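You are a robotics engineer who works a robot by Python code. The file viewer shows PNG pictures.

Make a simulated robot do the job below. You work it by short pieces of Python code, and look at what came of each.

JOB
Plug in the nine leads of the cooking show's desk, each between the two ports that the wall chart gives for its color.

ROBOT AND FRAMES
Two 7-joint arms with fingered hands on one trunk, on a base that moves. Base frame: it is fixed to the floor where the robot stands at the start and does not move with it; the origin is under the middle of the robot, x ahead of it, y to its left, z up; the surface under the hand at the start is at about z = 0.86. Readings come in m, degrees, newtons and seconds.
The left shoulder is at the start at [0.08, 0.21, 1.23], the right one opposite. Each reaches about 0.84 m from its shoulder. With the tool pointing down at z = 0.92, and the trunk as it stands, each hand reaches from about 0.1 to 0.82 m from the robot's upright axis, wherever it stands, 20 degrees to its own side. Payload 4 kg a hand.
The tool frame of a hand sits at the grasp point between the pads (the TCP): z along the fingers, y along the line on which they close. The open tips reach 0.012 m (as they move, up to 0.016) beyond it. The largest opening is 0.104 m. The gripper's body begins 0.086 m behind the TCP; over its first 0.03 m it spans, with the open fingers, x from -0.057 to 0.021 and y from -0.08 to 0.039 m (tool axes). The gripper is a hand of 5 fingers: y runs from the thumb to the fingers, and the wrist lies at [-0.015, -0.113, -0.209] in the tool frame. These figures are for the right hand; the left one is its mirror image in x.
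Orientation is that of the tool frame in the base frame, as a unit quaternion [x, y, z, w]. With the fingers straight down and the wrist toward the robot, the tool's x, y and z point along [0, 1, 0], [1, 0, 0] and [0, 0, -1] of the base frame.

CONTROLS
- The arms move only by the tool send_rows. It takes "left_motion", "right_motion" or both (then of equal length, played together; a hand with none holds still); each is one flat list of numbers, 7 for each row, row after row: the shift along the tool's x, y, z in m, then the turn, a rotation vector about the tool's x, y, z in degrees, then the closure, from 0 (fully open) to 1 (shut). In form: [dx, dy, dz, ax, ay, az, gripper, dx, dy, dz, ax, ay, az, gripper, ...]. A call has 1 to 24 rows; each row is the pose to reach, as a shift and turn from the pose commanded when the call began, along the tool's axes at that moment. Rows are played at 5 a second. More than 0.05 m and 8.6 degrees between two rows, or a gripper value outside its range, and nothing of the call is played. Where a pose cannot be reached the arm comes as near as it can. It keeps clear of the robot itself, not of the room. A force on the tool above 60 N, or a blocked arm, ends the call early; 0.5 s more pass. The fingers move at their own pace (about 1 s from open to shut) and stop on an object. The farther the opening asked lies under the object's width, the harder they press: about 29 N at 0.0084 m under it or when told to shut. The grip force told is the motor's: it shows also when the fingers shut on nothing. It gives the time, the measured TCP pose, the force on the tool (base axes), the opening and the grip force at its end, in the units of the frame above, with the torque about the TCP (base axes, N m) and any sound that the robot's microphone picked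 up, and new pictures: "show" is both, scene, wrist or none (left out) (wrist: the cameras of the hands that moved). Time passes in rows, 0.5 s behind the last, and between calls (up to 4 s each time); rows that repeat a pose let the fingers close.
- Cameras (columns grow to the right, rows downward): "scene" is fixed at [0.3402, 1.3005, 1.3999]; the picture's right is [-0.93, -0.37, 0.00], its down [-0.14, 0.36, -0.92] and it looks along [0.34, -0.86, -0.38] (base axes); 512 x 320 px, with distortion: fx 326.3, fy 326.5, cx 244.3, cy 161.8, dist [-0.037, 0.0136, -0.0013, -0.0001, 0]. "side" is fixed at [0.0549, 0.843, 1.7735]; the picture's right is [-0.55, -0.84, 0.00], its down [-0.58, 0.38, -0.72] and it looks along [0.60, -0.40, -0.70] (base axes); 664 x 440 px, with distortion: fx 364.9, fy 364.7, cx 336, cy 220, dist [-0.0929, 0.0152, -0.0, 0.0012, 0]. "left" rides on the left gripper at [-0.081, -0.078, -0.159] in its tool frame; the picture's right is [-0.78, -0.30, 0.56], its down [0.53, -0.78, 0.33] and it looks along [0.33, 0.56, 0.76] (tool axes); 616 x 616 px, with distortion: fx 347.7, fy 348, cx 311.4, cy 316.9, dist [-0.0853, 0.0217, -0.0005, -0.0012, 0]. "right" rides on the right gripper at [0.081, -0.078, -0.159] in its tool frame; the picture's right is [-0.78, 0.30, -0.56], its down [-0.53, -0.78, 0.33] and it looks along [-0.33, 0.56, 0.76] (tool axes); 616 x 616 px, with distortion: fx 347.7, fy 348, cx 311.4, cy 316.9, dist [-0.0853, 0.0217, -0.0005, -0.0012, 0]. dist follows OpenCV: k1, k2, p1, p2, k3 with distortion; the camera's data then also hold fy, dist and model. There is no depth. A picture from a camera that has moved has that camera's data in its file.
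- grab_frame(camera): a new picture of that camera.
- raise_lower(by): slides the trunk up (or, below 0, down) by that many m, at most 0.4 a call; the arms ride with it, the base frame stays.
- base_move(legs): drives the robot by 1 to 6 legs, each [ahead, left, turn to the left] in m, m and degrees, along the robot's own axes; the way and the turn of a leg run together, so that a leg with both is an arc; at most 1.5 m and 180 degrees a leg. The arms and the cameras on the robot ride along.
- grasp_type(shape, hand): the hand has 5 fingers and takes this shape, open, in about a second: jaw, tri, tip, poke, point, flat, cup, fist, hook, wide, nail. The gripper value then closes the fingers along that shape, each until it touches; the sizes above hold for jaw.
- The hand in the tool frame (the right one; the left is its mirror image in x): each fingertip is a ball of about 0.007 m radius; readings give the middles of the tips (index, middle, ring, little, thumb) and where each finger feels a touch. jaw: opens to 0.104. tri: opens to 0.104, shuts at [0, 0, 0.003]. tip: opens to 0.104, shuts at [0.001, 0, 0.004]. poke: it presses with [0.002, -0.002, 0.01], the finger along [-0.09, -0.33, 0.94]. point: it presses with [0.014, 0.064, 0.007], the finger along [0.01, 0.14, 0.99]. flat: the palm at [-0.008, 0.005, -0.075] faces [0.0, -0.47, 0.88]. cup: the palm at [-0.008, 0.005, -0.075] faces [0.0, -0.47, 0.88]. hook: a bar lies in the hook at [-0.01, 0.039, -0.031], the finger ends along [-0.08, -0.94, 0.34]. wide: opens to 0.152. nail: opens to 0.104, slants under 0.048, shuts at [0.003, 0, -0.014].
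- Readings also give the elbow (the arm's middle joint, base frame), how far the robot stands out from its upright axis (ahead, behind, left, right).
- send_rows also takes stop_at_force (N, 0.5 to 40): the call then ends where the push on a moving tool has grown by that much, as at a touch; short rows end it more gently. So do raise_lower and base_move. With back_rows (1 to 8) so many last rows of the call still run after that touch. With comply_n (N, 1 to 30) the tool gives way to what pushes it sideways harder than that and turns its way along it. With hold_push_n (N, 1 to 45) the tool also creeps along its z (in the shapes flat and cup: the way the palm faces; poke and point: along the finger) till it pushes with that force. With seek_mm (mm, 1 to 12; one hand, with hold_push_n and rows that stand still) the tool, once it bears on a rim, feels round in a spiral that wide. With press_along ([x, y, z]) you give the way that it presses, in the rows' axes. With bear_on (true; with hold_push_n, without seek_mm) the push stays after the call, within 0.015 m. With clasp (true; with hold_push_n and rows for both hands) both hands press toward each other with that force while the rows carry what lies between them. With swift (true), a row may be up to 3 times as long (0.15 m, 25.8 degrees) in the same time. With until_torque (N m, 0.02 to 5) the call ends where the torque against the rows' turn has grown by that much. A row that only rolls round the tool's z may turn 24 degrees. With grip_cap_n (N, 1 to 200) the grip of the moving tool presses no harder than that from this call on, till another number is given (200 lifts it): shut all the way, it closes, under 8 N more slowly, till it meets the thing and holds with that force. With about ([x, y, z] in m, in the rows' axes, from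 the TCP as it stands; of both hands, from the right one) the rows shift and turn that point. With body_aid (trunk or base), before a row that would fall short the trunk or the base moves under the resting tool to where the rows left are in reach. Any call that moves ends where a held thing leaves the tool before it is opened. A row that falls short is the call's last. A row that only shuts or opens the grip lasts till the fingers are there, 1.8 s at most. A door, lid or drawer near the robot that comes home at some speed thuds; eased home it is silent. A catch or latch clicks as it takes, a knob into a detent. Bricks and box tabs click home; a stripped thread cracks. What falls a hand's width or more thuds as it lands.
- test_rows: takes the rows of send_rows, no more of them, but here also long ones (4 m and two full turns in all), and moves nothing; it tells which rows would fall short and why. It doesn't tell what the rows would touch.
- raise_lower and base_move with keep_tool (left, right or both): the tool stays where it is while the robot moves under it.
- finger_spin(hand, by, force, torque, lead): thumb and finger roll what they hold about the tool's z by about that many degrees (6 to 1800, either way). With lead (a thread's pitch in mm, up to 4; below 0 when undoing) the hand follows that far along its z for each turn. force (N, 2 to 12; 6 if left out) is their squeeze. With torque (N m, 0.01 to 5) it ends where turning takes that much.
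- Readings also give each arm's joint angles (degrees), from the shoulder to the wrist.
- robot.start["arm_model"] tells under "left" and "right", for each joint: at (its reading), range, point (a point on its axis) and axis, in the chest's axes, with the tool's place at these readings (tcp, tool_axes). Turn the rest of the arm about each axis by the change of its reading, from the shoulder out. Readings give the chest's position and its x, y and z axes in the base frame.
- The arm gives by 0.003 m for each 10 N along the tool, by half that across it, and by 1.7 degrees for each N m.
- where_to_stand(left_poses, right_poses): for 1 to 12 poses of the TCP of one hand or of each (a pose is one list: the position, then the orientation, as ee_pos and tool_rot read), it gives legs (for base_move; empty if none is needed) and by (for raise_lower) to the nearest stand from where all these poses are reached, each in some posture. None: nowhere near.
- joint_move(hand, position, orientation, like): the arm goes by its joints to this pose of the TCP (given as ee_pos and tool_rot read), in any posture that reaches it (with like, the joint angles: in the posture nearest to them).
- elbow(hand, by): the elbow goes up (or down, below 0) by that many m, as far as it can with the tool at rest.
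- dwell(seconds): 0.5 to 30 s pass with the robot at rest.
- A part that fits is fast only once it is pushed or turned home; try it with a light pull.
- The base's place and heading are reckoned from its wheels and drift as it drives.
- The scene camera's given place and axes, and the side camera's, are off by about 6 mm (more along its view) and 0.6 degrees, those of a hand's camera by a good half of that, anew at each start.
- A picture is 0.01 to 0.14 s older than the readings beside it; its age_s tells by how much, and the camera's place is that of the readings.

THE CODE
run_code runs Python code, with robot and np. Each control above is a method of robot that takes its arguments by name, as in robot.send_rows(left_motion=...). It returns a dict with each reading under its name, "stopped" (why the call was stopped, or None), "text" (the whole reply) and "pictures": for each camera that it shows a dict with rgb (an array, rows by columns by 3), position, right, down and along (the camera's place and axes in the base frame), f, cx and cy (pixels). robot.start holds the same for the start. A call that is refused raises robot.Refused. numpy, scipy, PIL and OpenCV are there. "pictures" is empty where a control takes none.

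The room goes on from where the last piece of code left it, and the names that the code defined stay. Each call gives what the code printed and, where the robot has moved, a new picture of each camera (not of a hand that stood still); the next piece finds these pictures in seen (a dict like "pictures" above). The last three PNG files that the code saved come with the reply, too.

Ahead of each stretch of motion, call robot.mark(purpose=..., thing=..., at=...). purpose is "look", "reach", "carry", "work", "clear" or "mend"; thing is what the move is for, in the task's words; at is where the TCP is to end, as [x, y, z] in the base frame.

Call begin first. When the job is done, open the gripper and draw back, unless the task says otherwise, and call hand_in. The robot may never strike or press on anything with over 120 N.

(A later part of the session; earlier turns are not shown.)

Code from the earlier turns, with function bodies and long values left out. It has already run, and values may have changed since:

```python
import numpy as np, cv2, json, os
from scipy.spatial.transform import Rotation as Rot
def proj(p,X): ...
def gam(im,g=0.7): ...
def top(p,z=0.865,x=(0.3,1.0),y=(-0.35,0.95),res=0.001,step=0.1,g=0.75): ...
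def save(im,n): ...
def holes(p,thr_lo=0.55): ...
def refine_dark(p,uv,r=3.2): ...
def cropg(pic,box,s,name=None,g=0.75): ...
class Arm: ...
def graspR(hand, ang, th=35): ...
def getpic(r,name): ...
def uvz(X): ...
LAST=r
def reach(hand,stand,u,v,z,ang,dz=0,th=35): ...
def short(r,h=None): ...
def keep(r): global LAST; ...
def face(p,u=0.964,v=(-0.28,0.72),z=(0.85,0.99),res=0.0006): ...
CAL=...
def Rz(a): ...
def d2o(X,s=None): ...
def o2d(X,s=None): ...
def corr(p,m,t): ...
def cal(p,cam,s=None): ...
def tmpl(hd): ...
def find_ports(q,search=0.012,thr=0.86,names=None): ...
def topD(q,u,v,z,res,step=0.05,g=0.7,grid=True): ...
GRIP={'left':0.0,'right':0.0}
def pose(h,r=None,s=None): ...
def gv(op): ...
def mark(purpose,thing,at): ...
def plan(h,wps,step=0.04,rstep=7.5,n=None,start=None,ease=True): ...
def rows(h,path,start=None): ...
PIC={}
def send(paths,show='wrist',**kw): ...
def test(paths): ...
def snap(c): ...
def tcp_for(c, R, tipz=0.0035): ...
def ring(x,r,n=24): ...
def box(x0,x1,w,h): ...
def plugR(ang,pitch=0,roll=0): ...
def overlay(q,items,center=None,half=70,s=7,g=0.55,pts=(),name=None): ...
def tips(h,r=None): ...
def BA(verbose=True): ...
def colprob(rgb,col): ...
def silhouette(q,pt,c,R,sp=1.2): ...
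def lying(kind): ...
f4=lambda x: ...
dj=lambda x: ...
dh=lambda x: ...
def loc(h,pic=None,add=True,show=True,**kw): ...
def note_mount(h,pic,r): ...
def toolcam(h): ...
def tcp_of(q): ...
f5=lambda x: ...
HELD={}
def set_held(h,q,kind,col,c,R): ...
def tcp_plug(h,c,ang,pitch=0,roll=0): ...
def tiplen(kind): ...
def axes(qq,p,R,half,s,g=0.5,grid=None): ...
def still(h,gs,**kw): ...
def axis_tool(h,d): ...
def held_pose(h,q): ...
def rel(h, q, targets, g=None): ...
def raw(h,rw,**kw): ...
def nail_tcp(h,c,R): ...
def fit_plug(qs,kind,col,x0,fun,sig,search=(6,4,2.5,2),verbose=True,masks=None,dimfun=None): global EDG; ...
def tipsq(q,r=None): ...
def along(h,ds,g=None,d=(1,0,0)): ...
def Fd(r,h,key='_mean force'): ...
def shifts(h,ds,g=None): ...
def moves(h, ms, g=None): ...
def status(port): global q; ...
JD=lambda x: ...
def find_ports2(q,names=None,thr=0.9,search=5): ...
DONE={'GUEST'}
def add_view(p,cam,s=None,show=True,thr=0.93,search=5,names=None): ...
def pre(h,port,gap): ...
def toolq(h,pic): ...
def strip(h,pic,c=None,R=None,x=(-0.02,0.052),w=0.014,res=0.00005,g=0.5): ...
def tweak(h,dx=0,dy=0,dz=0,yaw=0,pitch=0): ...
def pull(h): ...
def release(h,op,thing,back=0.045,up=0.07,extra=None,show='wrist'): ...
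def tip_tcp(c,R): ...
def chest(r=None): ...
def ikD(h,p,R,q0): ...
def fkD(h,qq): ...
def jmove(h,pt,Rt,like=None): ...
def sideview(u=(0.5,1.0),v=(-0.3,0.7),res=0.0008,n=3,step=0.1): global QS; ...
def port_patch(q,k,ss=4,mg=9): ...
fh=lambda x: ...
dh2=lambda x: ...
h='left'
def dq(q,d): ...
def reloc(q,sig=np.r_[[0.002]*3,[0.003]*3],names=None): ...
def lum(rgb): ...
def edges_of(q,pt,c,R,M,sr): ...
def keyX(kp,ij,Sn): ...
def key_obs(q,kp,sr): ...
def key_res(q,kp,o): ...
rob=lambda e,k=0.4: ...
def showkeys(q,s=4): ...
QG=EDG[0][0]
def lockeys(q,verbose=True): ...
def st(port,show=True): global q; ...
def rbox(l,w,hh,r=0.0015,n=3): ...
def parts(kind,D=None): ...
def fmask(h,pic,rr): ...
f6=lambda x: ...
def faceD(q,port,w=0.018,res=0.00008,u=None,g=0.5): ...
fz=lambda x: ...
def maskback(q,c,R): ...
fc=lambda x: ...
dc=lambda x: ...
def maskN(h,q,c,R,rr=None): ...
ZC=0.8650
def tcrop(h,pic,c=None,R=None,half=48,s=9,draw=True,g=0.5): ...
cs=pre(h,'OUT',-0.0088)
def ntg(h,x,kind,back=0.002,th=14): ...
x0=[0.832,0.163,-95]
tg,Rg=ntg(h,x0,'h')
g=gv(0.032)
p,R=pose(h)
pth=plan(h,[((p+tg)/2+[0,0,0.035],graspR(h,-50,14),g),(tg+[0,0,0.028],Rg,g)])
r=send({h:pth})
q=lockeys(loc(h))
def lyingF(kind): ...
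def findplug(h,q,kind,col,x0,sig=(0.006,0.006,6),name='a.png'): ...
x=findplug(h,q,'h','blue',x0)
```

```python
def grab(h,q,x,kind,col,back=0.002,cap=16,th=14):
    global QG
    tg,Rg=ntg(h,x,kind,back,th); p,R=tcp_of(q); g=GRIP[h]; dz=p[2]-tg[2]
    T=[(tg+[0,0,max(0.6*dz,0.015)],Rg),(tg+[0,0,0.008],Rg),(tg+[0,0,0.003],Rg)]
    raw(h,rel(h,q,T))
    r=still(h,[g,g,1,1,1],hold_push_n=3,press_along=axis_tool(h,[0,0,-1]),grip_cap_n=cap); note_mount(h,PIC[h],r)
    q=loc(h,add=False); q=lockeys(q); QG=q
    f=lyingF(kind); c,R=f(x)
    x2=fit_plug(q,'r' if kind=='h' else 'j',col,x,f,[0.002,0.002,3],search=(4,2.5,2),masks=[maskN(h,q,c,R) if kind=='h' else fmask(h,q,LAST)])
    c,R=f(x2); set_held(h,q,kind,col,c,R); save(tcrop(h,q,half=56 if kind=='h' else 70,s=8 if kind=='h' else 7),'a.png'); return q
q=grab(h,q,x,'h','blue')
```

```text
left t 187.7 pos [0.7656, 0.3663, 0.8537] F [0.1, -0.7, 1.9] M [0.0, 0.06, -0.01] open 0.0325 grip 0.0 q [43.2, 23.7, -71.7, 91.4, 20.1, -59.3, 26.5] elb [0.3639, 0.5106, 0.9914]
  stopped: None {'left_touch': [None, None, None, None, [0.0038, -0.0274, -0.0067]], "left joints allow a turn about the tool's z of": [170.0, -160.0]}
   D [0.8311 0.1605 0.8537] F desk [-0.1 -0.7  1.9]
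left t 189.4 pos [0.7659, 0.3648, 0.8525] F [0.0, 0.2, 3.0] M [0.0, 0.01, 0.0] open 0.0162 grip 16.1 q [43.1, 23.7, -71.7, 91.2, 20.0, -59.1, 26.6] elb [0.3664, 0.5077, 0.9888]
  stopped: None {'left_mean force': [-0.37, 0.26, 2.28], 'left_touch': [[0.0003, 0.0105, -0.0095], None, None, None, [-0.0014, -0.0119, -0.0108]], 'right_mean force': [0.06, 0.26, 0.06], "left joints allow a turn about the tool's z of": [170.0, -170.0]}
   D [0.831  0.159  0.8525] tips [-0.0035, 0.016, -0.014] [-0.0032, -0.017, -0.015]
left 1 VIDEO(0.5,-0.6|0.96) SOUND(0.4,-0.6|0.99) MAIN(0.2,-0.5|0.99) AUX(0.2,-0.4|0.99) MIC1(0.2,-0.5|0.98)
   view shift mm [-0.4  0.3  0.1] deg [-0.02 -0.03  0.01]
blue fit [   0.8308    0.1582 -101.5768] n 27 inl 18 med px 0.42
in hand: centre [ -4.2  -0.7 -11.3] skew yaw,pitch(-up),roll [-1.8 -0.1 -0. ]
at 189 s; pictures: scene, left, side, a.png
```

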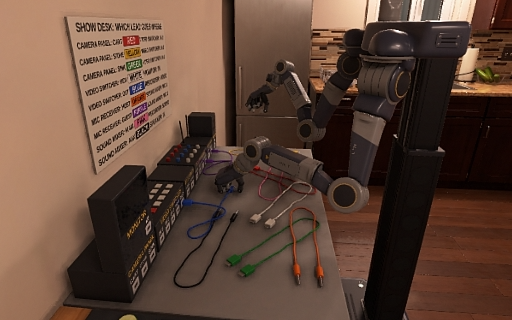

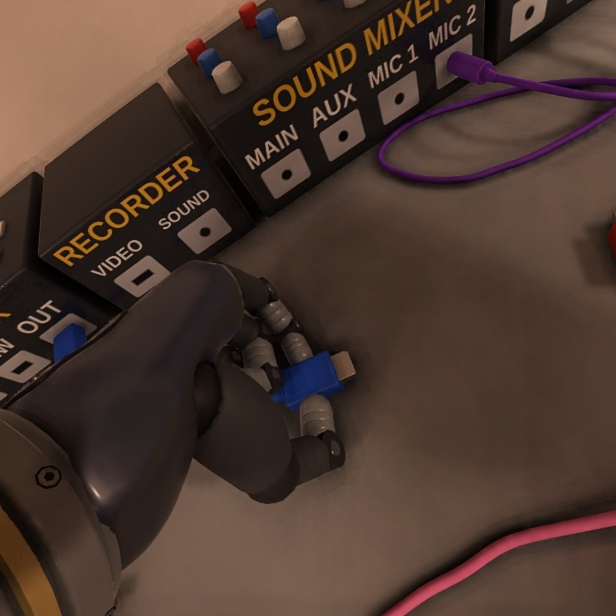

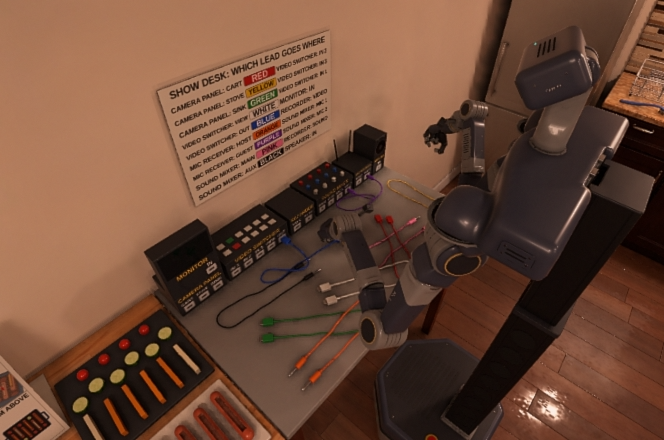

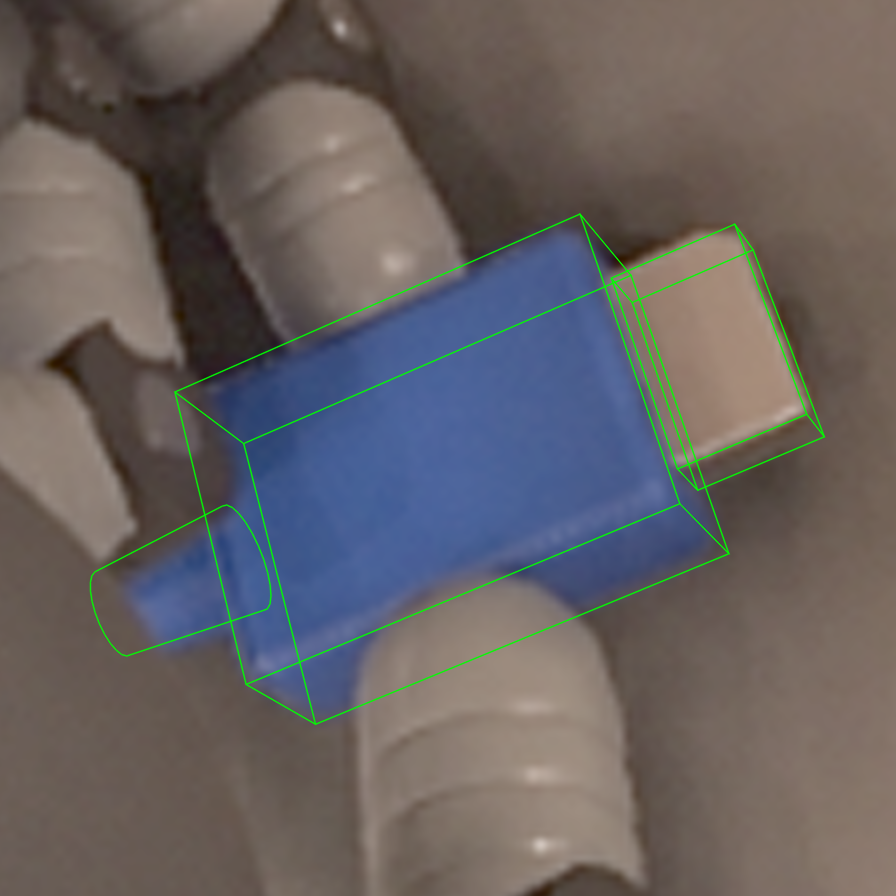

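```python
def fmask(h,pic,rr):
    qt=toolq(h,pic); M=np.zeros((616,616),np.uint8); t=np.array(rr[h+'_fingertips'])
    for X,rad in ((t[4],0.0095),(t[4]+[0,-0.009,0.001],0.0105),(t[4]+[0,-0.02,0.0],0.012)):
        uv=proj(qt,X); d=(X-qt['position'])@qt['along']; cv2.circle(M,tuple(uv.round().astype(int)),int(qt['f']*rad/d),1,-1)
    return M
def maskN(h,q,c,R,rr=None): return maskback(q,c,R)|fmask(h,q,rr or LAST)
f=lyingF('h'); c,R=f(x)
x2=fit_plug(q,'r','blue',x,f,[0.002,0.002,3],search=(4,2.5,2),masks=[maskN(h,q,c,R)])
c,R=f(x2); set_held(h,q,'h','blue',c,R); im=tcrop(h,q,half=56,s=8)
def drawE(im,h,pic,half,s):
    H=HELD[h]; cc=proj(toolq(h,pic),np.array([(-1 if h=='left' else 1)*(0.006 if H['kind']=='h' else 0.016),-0.001,-0.013])); x0_,y0_=int(cc[0])-half,int(cc[1])-half
    for e in EDG[0][3]: cv2.circle(im,(int((e[0]-x0_)*s+(s-1)/2),int((e[1]-y0_)*s+(s-1)/2)),2,(255,255,0),-1)
    return im
save(drawE(im,h,q,56,8),'a.png')
W=[(c+[0,-0.003,0.02],-100),(np.array([0.815,0.08,0.94]),-95),(np.array([0.775,-0.04,0.99]),-80),(np.array([0.765,-0.09,1.0]),-70)]
st0=tcp_of(q); pth=plan(h,[tcp_plug(h,c,a)+(1,) for c,a in W],start=st0); test({h:pth})
```

```text
blue fit [   0.8308    0.1584 -101.5787] n 72 inl 54 med px 0.36
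in hand: centre [ -4.   -0.7 -11.4] skew yaw,pitch(-up),roll [-1.8 -0.1 -0. ]
every row is in reach
left fingertips at the last pose, as now bent (base frame): [[0.777, 0.118, 1.002], [0.75, 0.123, 1.034], [0.737, 0.135, 1.038], [0.729, 0.144, 1.042], [0.752, 0.099, 1.003]]
at 189 s; pictures: scene, side, a.png
```

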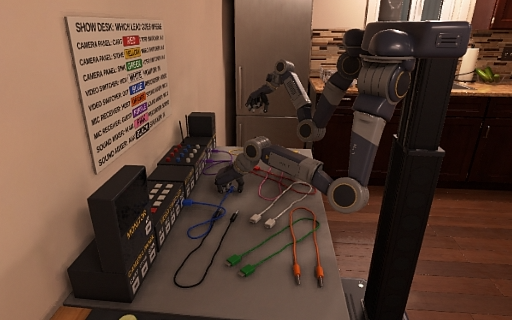

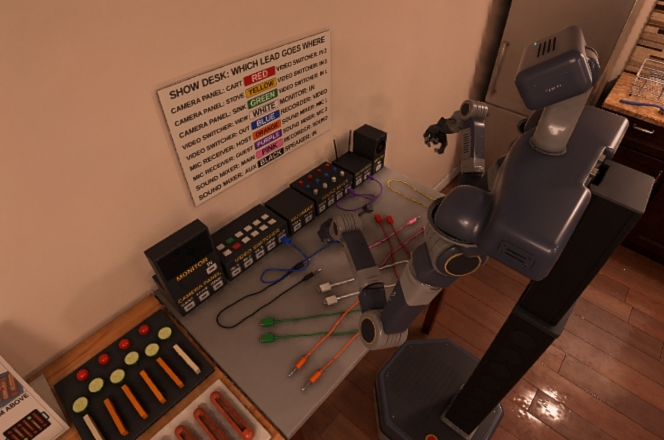

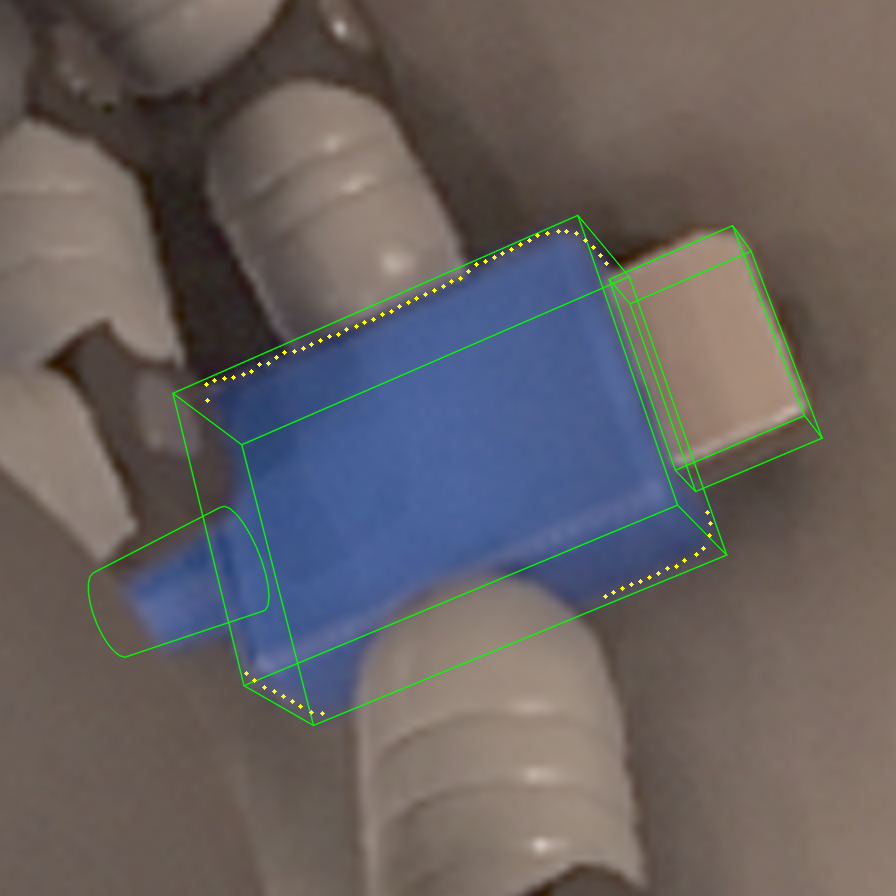

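```python
mark('carry','blue lead, second plug to VIDEO',tcp_plug(h,pre(h,'VIDEO',0.035),0)[0])
r=raw(h,rows(h,pth,start=st0)); note_mount(h,PIC[h],r)
save(sideview(),'a.png')
```

```text
left t 191.9 pos [0.7648, 0.1076, 0.9867] F [0.2, -0.1, -0.3] M [-0.01, 0.0, 0.01] open 0.0144 grip 7.4 q [-28.7, 53.1, -53.8, 75.9, 2.2, -103.2, 99.9] elb [0.5513, 0.3602, 1.0767]
  stopped: None {'left_touch': [[-0.0007, 0.0099, -0.0112], None, None, None, [-0.0019, -0.0109, -0.0125]], "left joints allow a turn about the tool's z of": [230.0, -90.0]}
   D [ 0.7636 -0.0892  0.9867] F desk [ 0.2 -0.1 -0.3]
at 192 s; pictures: scene, left, side, a.png
```

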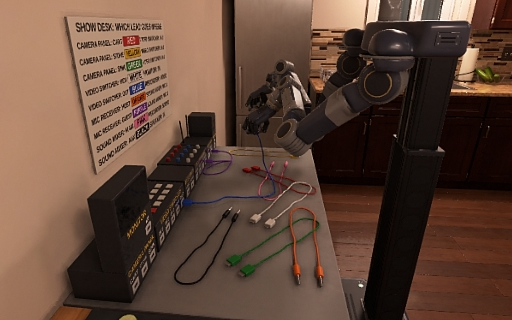

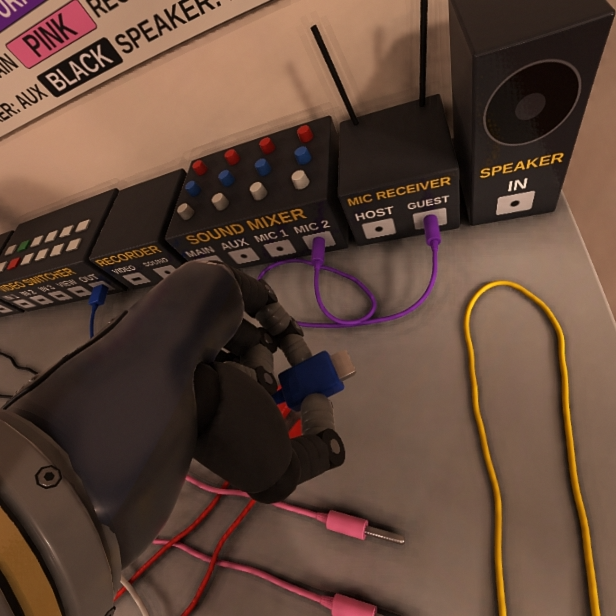

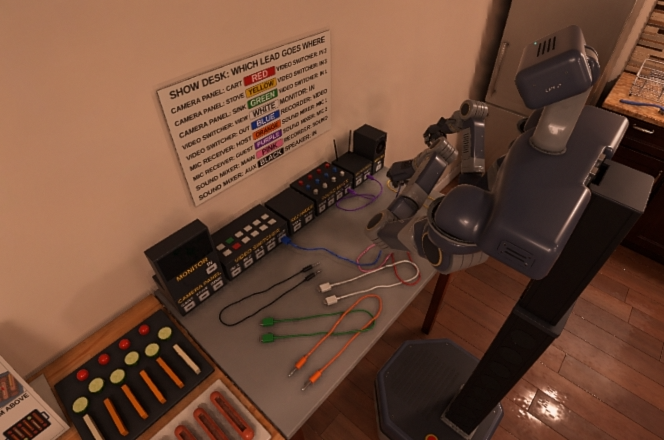

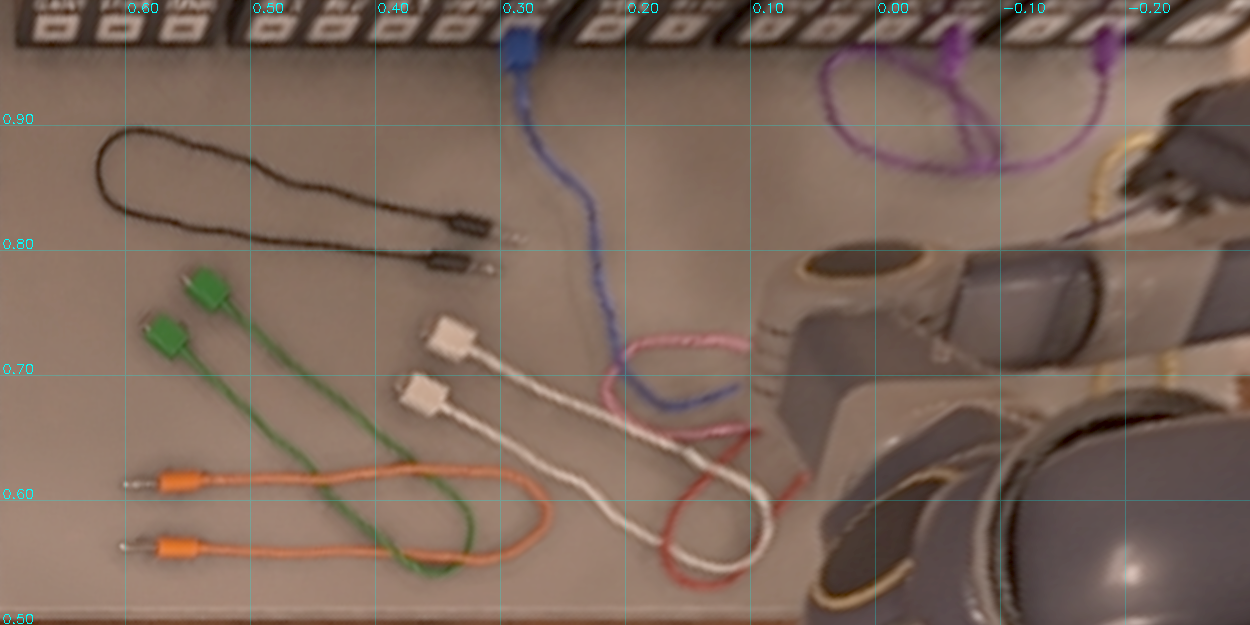

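```python
q=loc(h); QW=q
cp=pre(h,'VIDEO',0.036)
W=[(np.array([0.81,0.05,0.975]),-42),(np.array([0.865,0.17,0.925]),-12),(cp+[-0.012,-0.012,0.01],-2),(cp,0)]
pth=plan(h,[tcp_plug(h,c,a)+(1,) for c,a in W])
r=send({h:pth}); note_mount(h,PIC[h],r)
def st(port,show=True,ref=None):
    global q
    q=loc(h,add=False,show=show); q=lockeys(q,show); c,Rp=held_pose(h,q)
    print('  depth,v,z',((c-pre(h,port,0))*1e3).round(1),'ypr',Rot.from_matrix(Rp).as_euler('ZYX',degrees=True).round(1),'F,M',Fd(LAST,h),'heard',LAST.get('heard'),'tips',LAST[h+'_fingertips'][0],LAST[h+'_fingertips'][4])
    hf,s=(48,8) if HELD[h]['kind']=='h' else (64,6)
    im=tcrop(h,PIC[h],half=hf,s=s)
    save(im if ref is None else np.hstack([tcrop(h,ref,half=hf,s=s),im]),'a.png')
st('VIDEO',ref=QG); save(sideview(),'b.png')
```

```text
left 1 IN1(0.1,0.3|0.99) IN2(0.1,0.2|0.99) IN3(0.2,0.2|0.98) VIEW(0.2,0.3|0.96) VIDEO(0.4,0.3|0.99) AUX(0.4,0.3|0.99) MIC1(0.4,0.3|0.99) HOST(0.5,0.4|0.99) SPK(1.1,0.5|0.99)
   view shift mm [ 0.7  0.5 -0.2] deg [ 0.01 -0.03 -0.02]
left t 194.6 pos [0.8194, 0.4496, 0.8721] F [-0.3, 0.2, 0.4] M [0.02, -0.04, 0.0] open 0.0145 grip 7.0 q [-4.4, 45.0, -41.8, 55.4, -9.2, -105.3, 129.0] elb [0.514, 0.4506, 1.0488]
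  stopped: None {'left_touch': [[0.0003, 0.0099, -0.0099], None, None, None, [-0.0013, -0.0114, -0.0112]], "left joints allow a turn about the tool's z of": [290.0, -60.0]}
   D [0.9046 0.2271 0.8721] err mm [1.6 0.3 1.1] deg [ 0.  -0.1 -0. ] rows 11
left 1 
   view shift mm [0. 0. 0.] deg [0. 0. 0.]
   keys n 773 med 0.13 shift mm [1.4 0.4 0.1] [-0.01  0.01  0.02]
  depth,v,z [-34.1   0.5   1.5] ypr [ 0.  -0.  -0.1] F,M (array([-0.24,  0.27,  0.4 ]), array([ 0.009, -0.044,  0.   ])) heard None tips [-0.0033, 0.0146, -0.0135] [-0.0032, -0.017, -0.015]
at 195 s; pictures: scene, left, side, a.png, b.png
```

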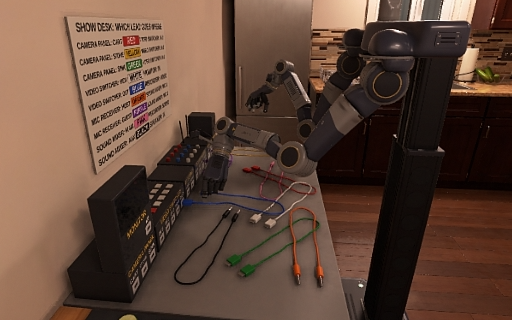

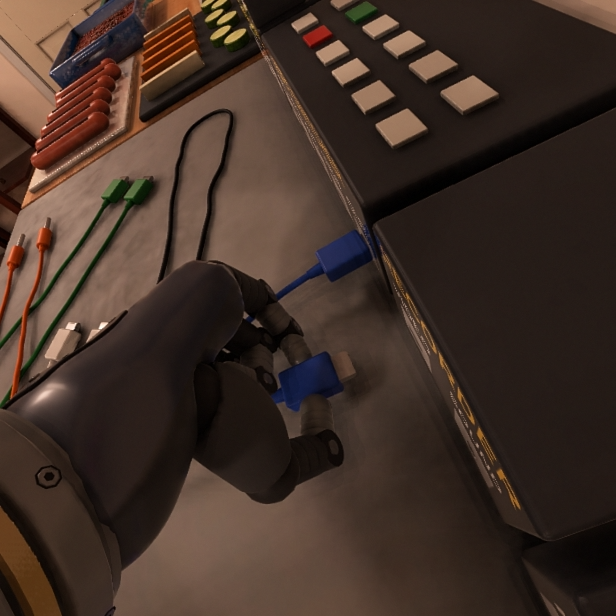

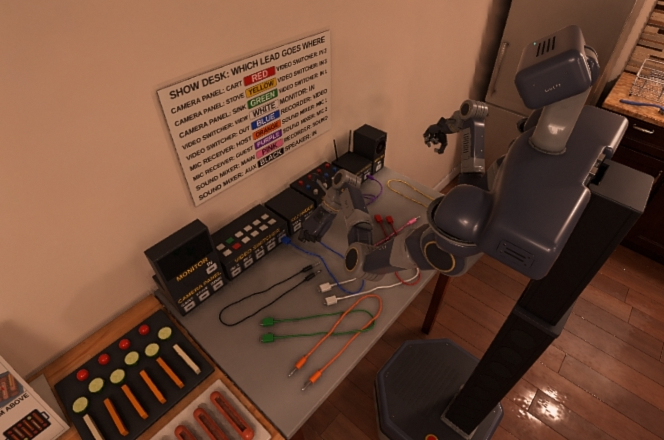

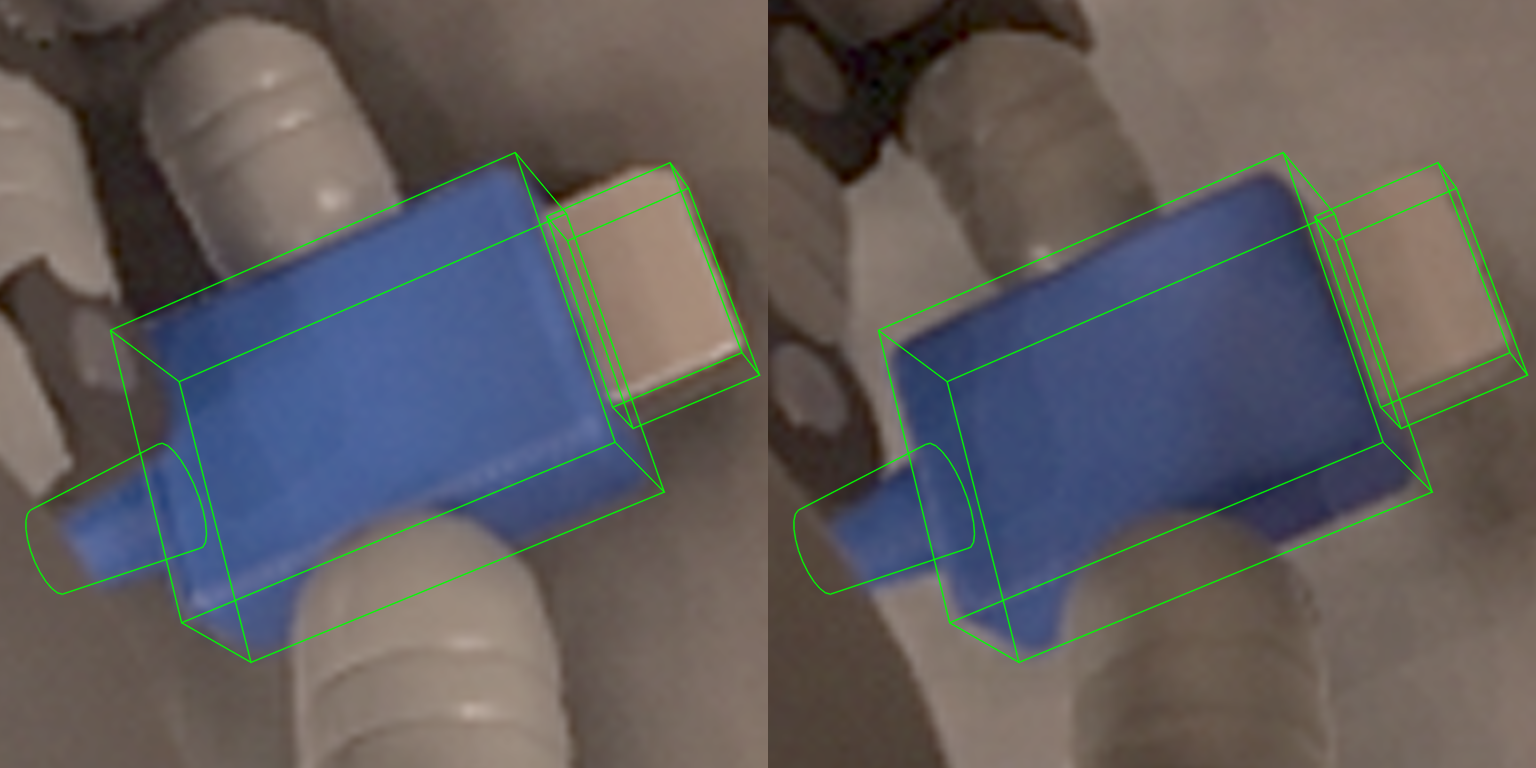

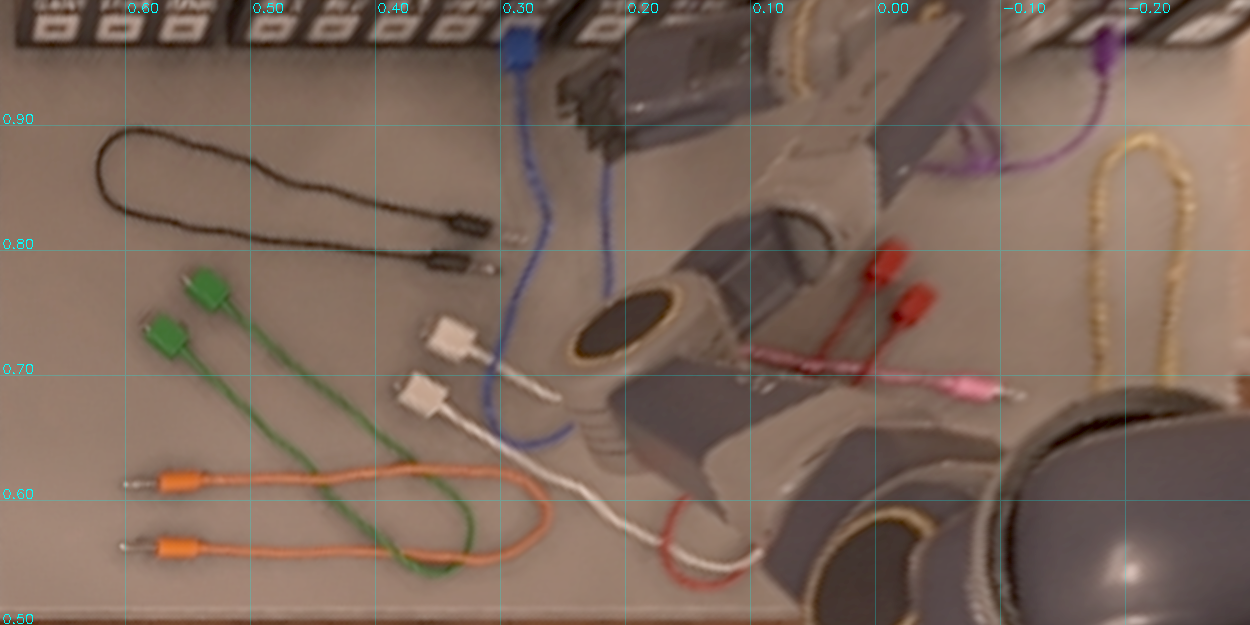

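```python
tweak(h,dy=0.0002,dz=-0.0005,yaw=0.4)
ZOFF=0.0001
def approach(port,gaps=(0.024,0.012,0.004),cap=22):
    T=[tcp_plug(h,pre(h,port,gp),0) for gp in gaps]
    mark('work','%s lead, plug into %s'%(HELD[h]['col'],port),tcp_plug(h,pre(h,port,-0.009 if HELD[h]['kind']=='h' else -0.03),0)[0])
    r=raw(h,rel(h,q,T),grip_cap_n=cap); st(port)
def feed(port,ds=(-0.003,-0.001,0.001,0.003,0.005,0.007,0.009),F=3):
    c,Rp=held_pose(h,q); e=c+Rp[:,0]*tiplen(HELD[h]['kind'])-CAL['port'][port]-[0,0,ZOFF]; print('  tip error',(e*1e3).round(1))
    r=raw(h,shifts(h,[[d-e[0],-e[1],-e[2]] for d in ds]),stop_at_force=F); st(port); return r
approach('VIDEO')
```

```text
left t 195.6 pos [0.8493, 0.4568, 0.8712] F [-0.1, 0.4, 0.0] M [-0.01, -0.02, 0.02] open 0.0147 grip 9.8 q [-7.2, 50.3, -40.1, 45.1, -7.8, -100.1, 128.2] elb [0.5362, 0.4407, 1.0665]
  stopped: None {'left_touch': [[-0.0011, 0.0099, -0.0099], None, None, None, [-0.001, -0.0115, -0.011]], "left joints allow a turn about the tool's z of": [230.0, -40.0]}
   D [0.9354 0.2263 0.8712] F desk [0.  0.4 0. ]
left 1 
   view shift mm [0. 0. 0.] deg [0. 0. 0.]
   keys n 805 med 0.14 shift mm [ 0.2 -0.7  0.4] [-0.03  0.01 -0.04]
  depth,v,z [-4.2 -0.8  0.2] ypr [-0.1  0.1 -0. ] F,M (array([0.01, 0.41, 0.  ]), array([-0.015, -0.017,  0.02 ])) heard None tips [-0.0033, 0.0146, -0.0135] [-0.0032, -0.017, -0.015]
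at 196 s; pictures: scene, left, side, a.png
```

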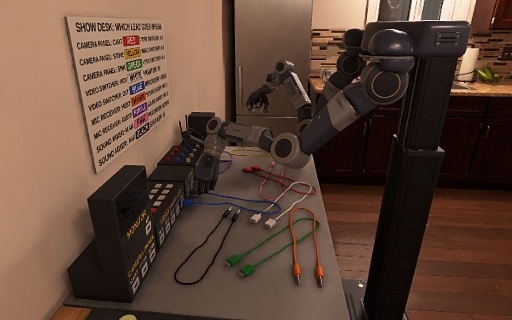

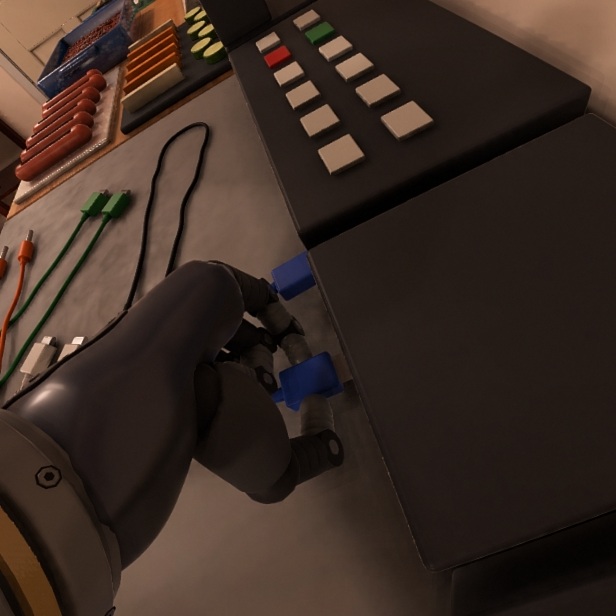

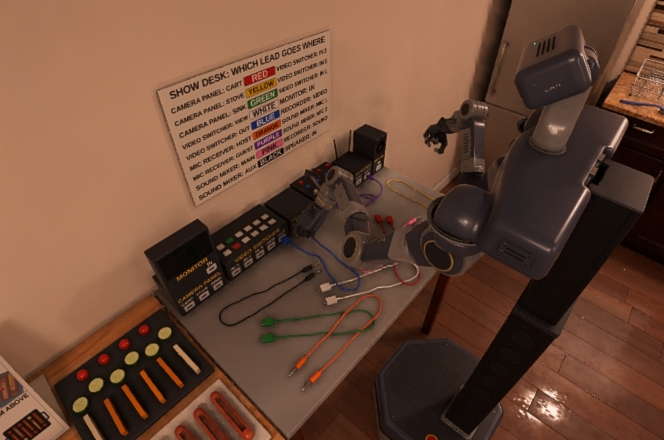

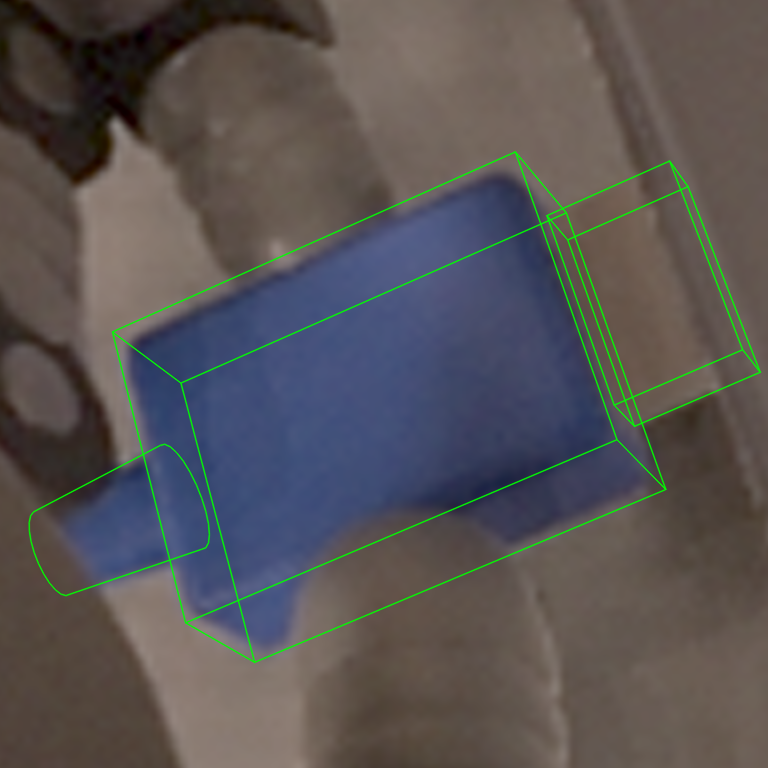

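```python
r=feed('VIDEO')
```

```text
tip error [-4.2 -0.9  0.2]
left t 197.2 pos [0.8544, 0.4595, 0.871] F [-0.5, -0.9, -0.8] M [0.05, 0.01, -0.05] open 0.0144 grip 13.4 q [-7.6, 51.1, -39.8, 43.4, -7.7, -99.1, 128.0] elb [0.538, 0.4415, 1.0692]
  stopped: stopped in row 6 (left hand): the force on the tool changed by as much as was asked; the commanded pose now lies on the row's line, as far along as the tool got {'left_touch': [[0.0006, 0.0101, -0.0089], None, None, None, [-0.0005, -0.0111, -0.0114]], "left joints allow a turn about the tool's z of": [230.0, -40.0], 'stopped in row 6 (left hand)': "the force on the tool changed by as much as was asked; the commanded pose now lies on the row's line, as far along as the tool got"}
   D [0.941  0.2276 0.871 ] F desk [-0.7 -0.7 -0.8]
left 1 
   view shift mm [0. 0. 0.] deg [0. 0. 0.]
   keys n 805 med 0.12 shift mm [ 1.3 -1.4 -0.1] [-0.03  0.05  0.01]
  depth,v,z [1.6 0.2 0.2] ypr [-0.1  0.   0. ] F,M (array([-0.72, -0.74, -0.8 ]), array([ 0.051, -0.003, -0.05 ])) heard None tips [-0.0033, 0.0146, -0.0135] [-0.0021, -0.0165, -0.015]
at 197 s; pictures: scene, left, side, a.png
```

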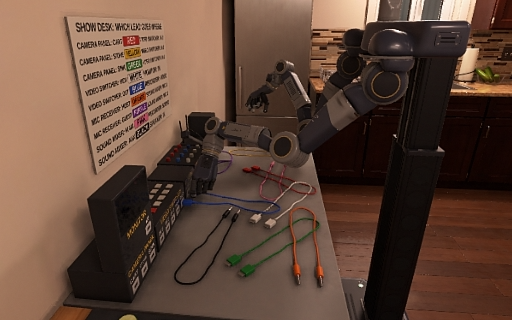

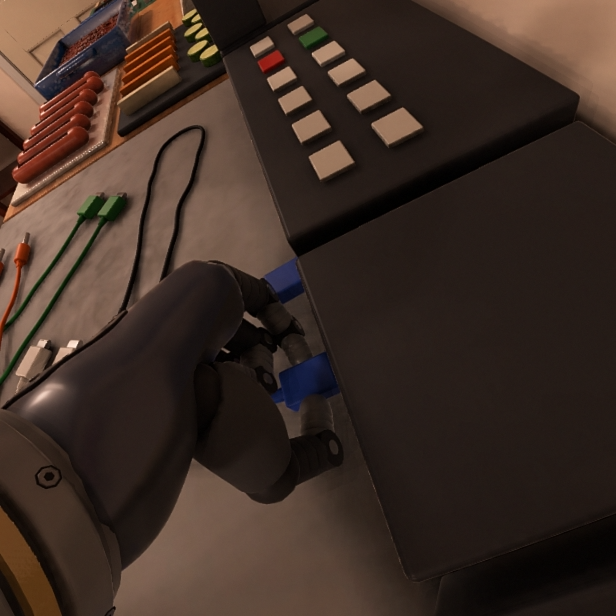

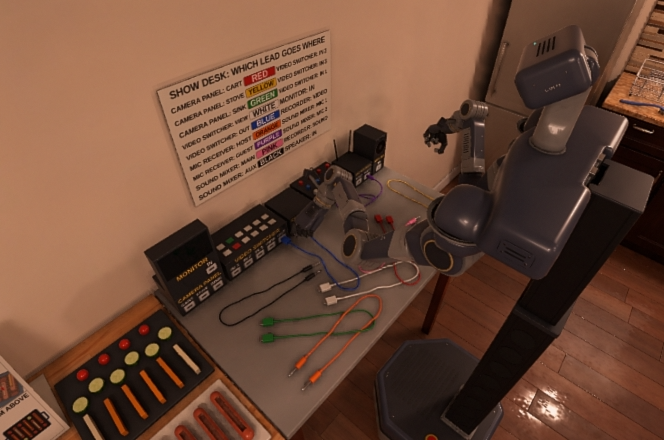

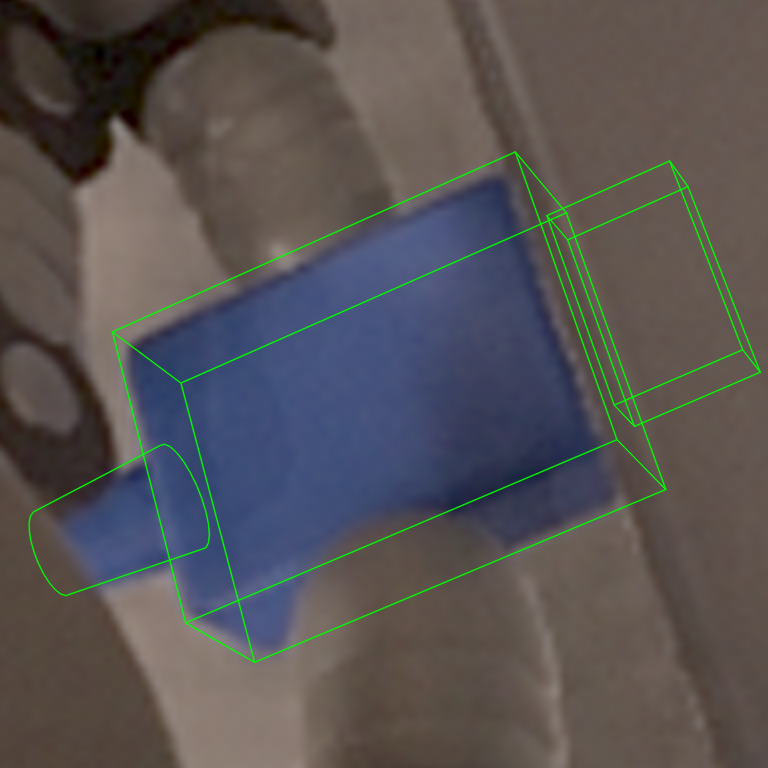

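```python
def home(port,n=13,F=19,side=(0,0),cap=28):
    r=raw(h,shifts(h,[[0,side[0],side[1]]]*n),hold_push_n=F,press_along=axis_tool(h,[1,0,0]),grip_cap_n=cap); st(port); return r
r=home('VIDEO',n=12,side=(-0.0003,0))
```

```text
left t 199.7 pos [0.8639, 0.4614, 0.8701] F [-17.4, -6.7, 1.8] M [0.07, -0.23, 0.04] open 0.0145 grip 27.9 q [-9.8, 54.6, -38.8, 35.7, -6.7, -95.9, 128.0] elb [0.553, 0.4323, 1.0824]
  stopped: None {'left_mean force': [-12.32, -4.26, 0.17], 'left_touch': [[0.0, 0.0096, -0.0096], None, None, None, [0.0023, -0.0108, -0.0121]], 'right_mean force': [0.07, -0.17, -0.04], "left joints allow a turn about the tool's z of": [210.0, -20.0], 'heard': 'snap'}
   D [0.9507 0.227  0.8701] F desk [-18.5  -2.    1.8]
left 1 
   view shift mm [0. 0. 0.] deg [0. 0. 0.]
   keys n 800 med 0.13 shift mm [ 1.3 -0.7  0.5] [-0.01  0.07  0.02]
  depth,v,z [13.4 -0.4 -0.7] ypr [0.2 0.5 0.2] F,M (array([-13.  ,  -0.94,   0.17]), array([ 0.008, -0.24 ,  0.04 ])) heard snap tips [-0.0033, 0.0146, -0.0135] [-0.0001, -0.0158, -0.0146]
at 200 s; pictures: scene, left, side, a.png
```

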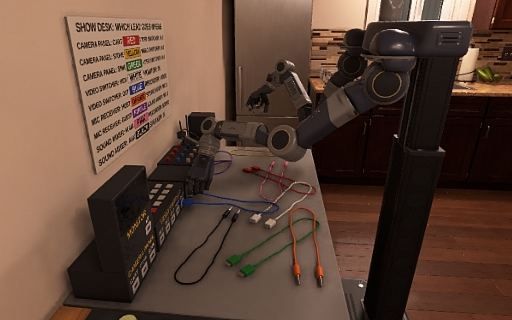

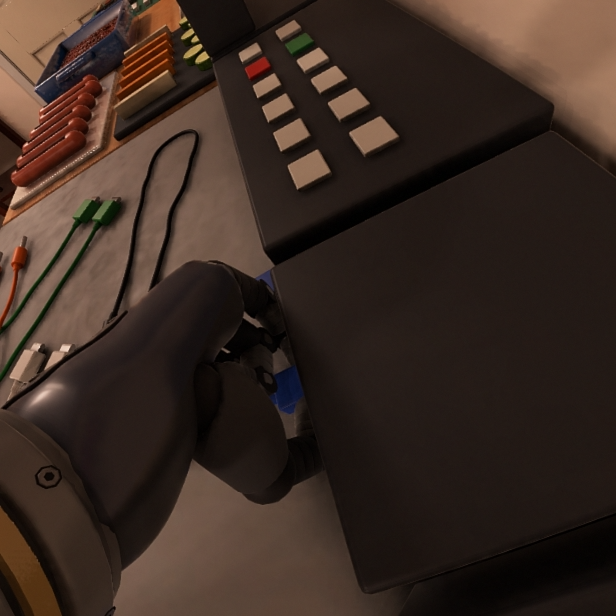

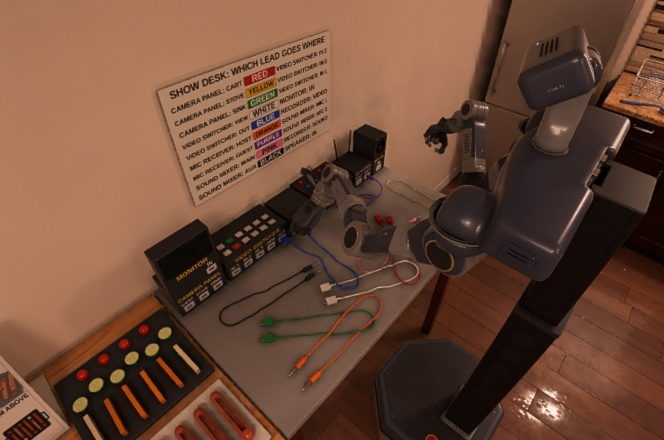

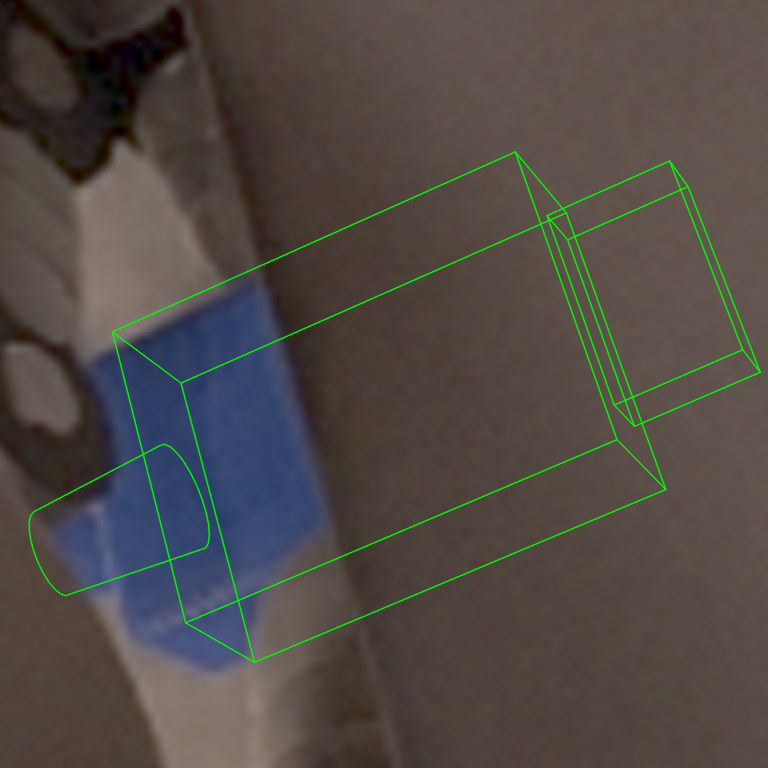

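```python
r=pull(h); DONE.add('VIDEO')
xG1=[0.7682,0.5338,50.3]; xG2=[0.731,0.5667,50.3]
for nm,a in (('G1',(0.768,0.534,0.853,50)),('G2',(0.731,0.567,0.853,50)),('IN1',(0.95,0.492,0.87,0)),('SINK',(0.95,0.561,0.87,0)),('MON',(0.95,0.561,0.95,0)),('MAIN',(0.95,0.10,0.87,0)),('SOUND',(0.95,0.17,0.87,0)),('AUX',(0.95,0.052,0.87,0))):
    print(nm,[reach('left',(0.33,0.10,0),*a,dz=dz,th=14) for dz in (0.04,0,-0.05,-0.1)])
print('CART',[reach('left',(0.33,0.10,0),0.95,0.662,0.885,0,dz=dz,th=35) for dz in (0.04,0,-0.05,-0.1)])
tg,Rg=ntg(h,xG1,'h'); p,R=pose(h); g=gv(0.032)
pth=[(p+[-0.008,0,0.022],R,g)]+plan(h,[(p+[-0.05,0.01,0.06],R,g),(np.array([0.82,0.42,0.925]),graspR(h,28,14),g),(tg+[0,0,0.03],Rg,g)],start=(p+[-0.008,0,0.022],R)); test({h:pth})
```

```text
left t 201.2 pos [0.8612, 0.4606, 0.8717] F [7.0, -1.4, -1.1] M [0.02, 0.1, -0.03] open 0.0135 grip 27.8 q [-8.6, 52.6, -39.1, 40.5, -7.7, -97.8, 127.8] elb [0.5464, 0.4389, 1.073]
  stopped: None {'left_mean force': [1.68, -1.4, 0.39], 'left_touch': [[0.0003, 0.0095, -0.0093], None, None, None, [-0.0022, -0.012, -0.0122]], 'right_mean force': [0.07, 0.11, -0.12], "left joints allow a turn about the tool's z of": [220.0, -30.0]}
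   D [0.9478 0.2269 0.8717] F desk [ 6.4 -3.2 -1.1]
pull [ 6.4  -3.16 -1.1 ] moved mm -2.8
G1 [27, 27, 28, 28]
G2 [27, 28, 29, 30]
IN1 [42, 37, 33, 30]
SINK [44, 42, 37, 33]
MON [38, 34, 31, 29]
MAIN [-1, 3, 16, 14]
SOUND [24, 23, 21, 19]
AUX [-1, -1, -1, -1]
CART [48, 54, 58, 51]
every row is in reach
left fingertips at the last pose, as now bent (base frame): [[0.59, 0.715, 0.895], [0.596, 0.687, 0.937], [0.59, 0.671, 0.939], [0.587, 0.659, 0.941], [0.618, 0.702, 0.897]]
at 201 s; pictures: scene, left, side
```

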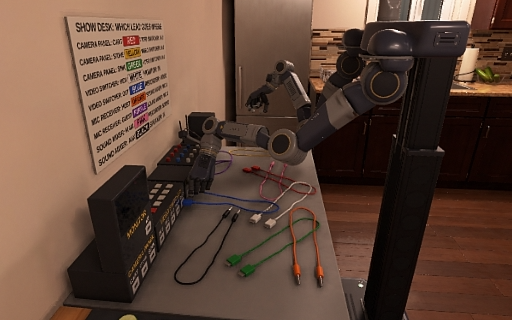

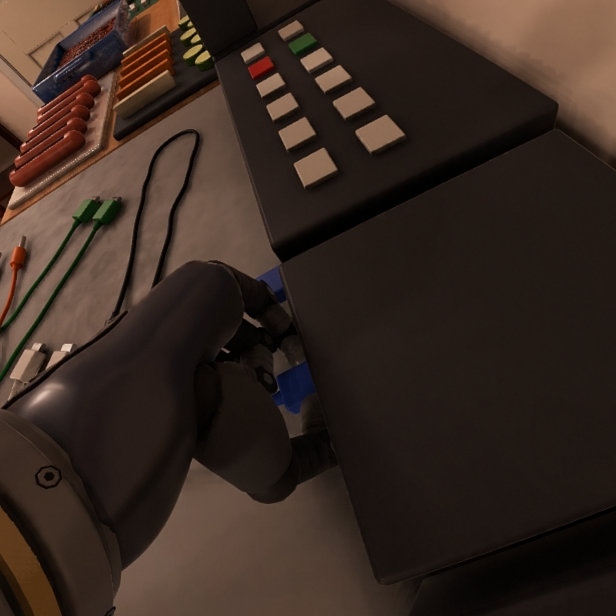

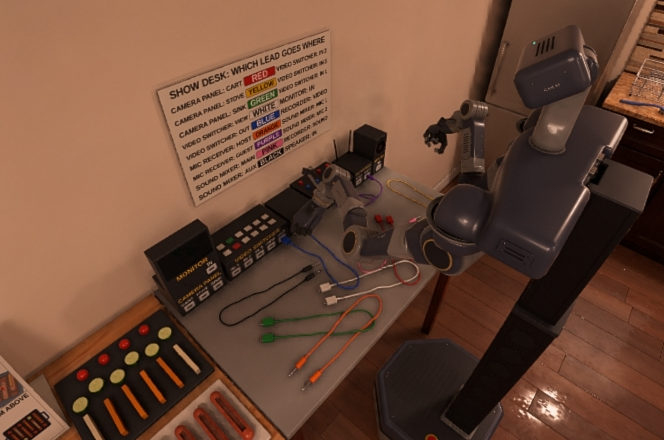

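```python
def goto(h,op,thing0,thing,tg,Rg,via,op2=None,hov=0.03):
    p,R=pose(h); g=gv(op); g2=gv(op2 or op)
    mark('clear',thing0,p+[-0.008,0,0.024])
    pth=[(p,R,g),(p,R,g),(p+[-0.001,0,0.007],R,g),(p+[-0.008,0,0.024],R,g)]
    GRIP[h]=g; send({h:pth},show=None)
    mark('reach',thing,tg)
    pth=plan(h,[(np.array(a,float),b,g2) for a,b in via]+[(tg+[0,0,hov],Rg,g2)])
    r=send({h:pth}); note_mount(h,PIC[h],r); return lockeys(loc(h))
q=goto(h,0.032,'blue lead, second plug','green lead, first plug',tg,Rg,[(p+[-0.05,0.02,0.06],R),([0.82,0.42,0.925],graspR(h,28,14))])
x=findplug(h,q,'h','green',xG1)
```

```text
left t 204.2 pos [0.8517, 0.4598, 0.8959] F [-0.9, 0.4, 0.7] M [-0.01, 0.02, 0.02] open 0.0319 grip 0.0 q [-6.8, 51.6, -39.2, 47.4, -8.5, -103.0, 126.0] elb [0.5391, 0.444, 1.0708]
  stopped: None {"left joints allow a turn about the tool's z of": [240.0, -50.0]}
   D [0.9385 0.2286 0.8959] err mm [-1.4  1.7  0.2] deg [0. 0. 0.] rows 4
left t 207.3 pos [0.6041, 0.709, 0.8809] F [0.5, 0.1, -0.7] M [-0.04, 0.01, 0.01] open 0.0319 grip 0.1 q [10.3, 28.3, 6.8, 74.7, -43.6, -110.3, 117.2] elb [0.4333, 0.4548, 0.9932]
  stopped: None {"left joints allow a turn about the tool's z of": [330.0, -90.0]}
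   D [0.7636 0.5333 0.8809] err mm [-3.1 -1.  -1.1] deg [0.1 0.1 0.5] rows 11
left 1 
   view shift mm [0. 0. 0.] deg [0. 0. 0.]
green fit [ 0.7675  0.5344 50.5754] n 78 inl 53 med px 0.27
crop origin 260 326 scale 6
at 207 s; pictures: scene, left, side, a.png
```

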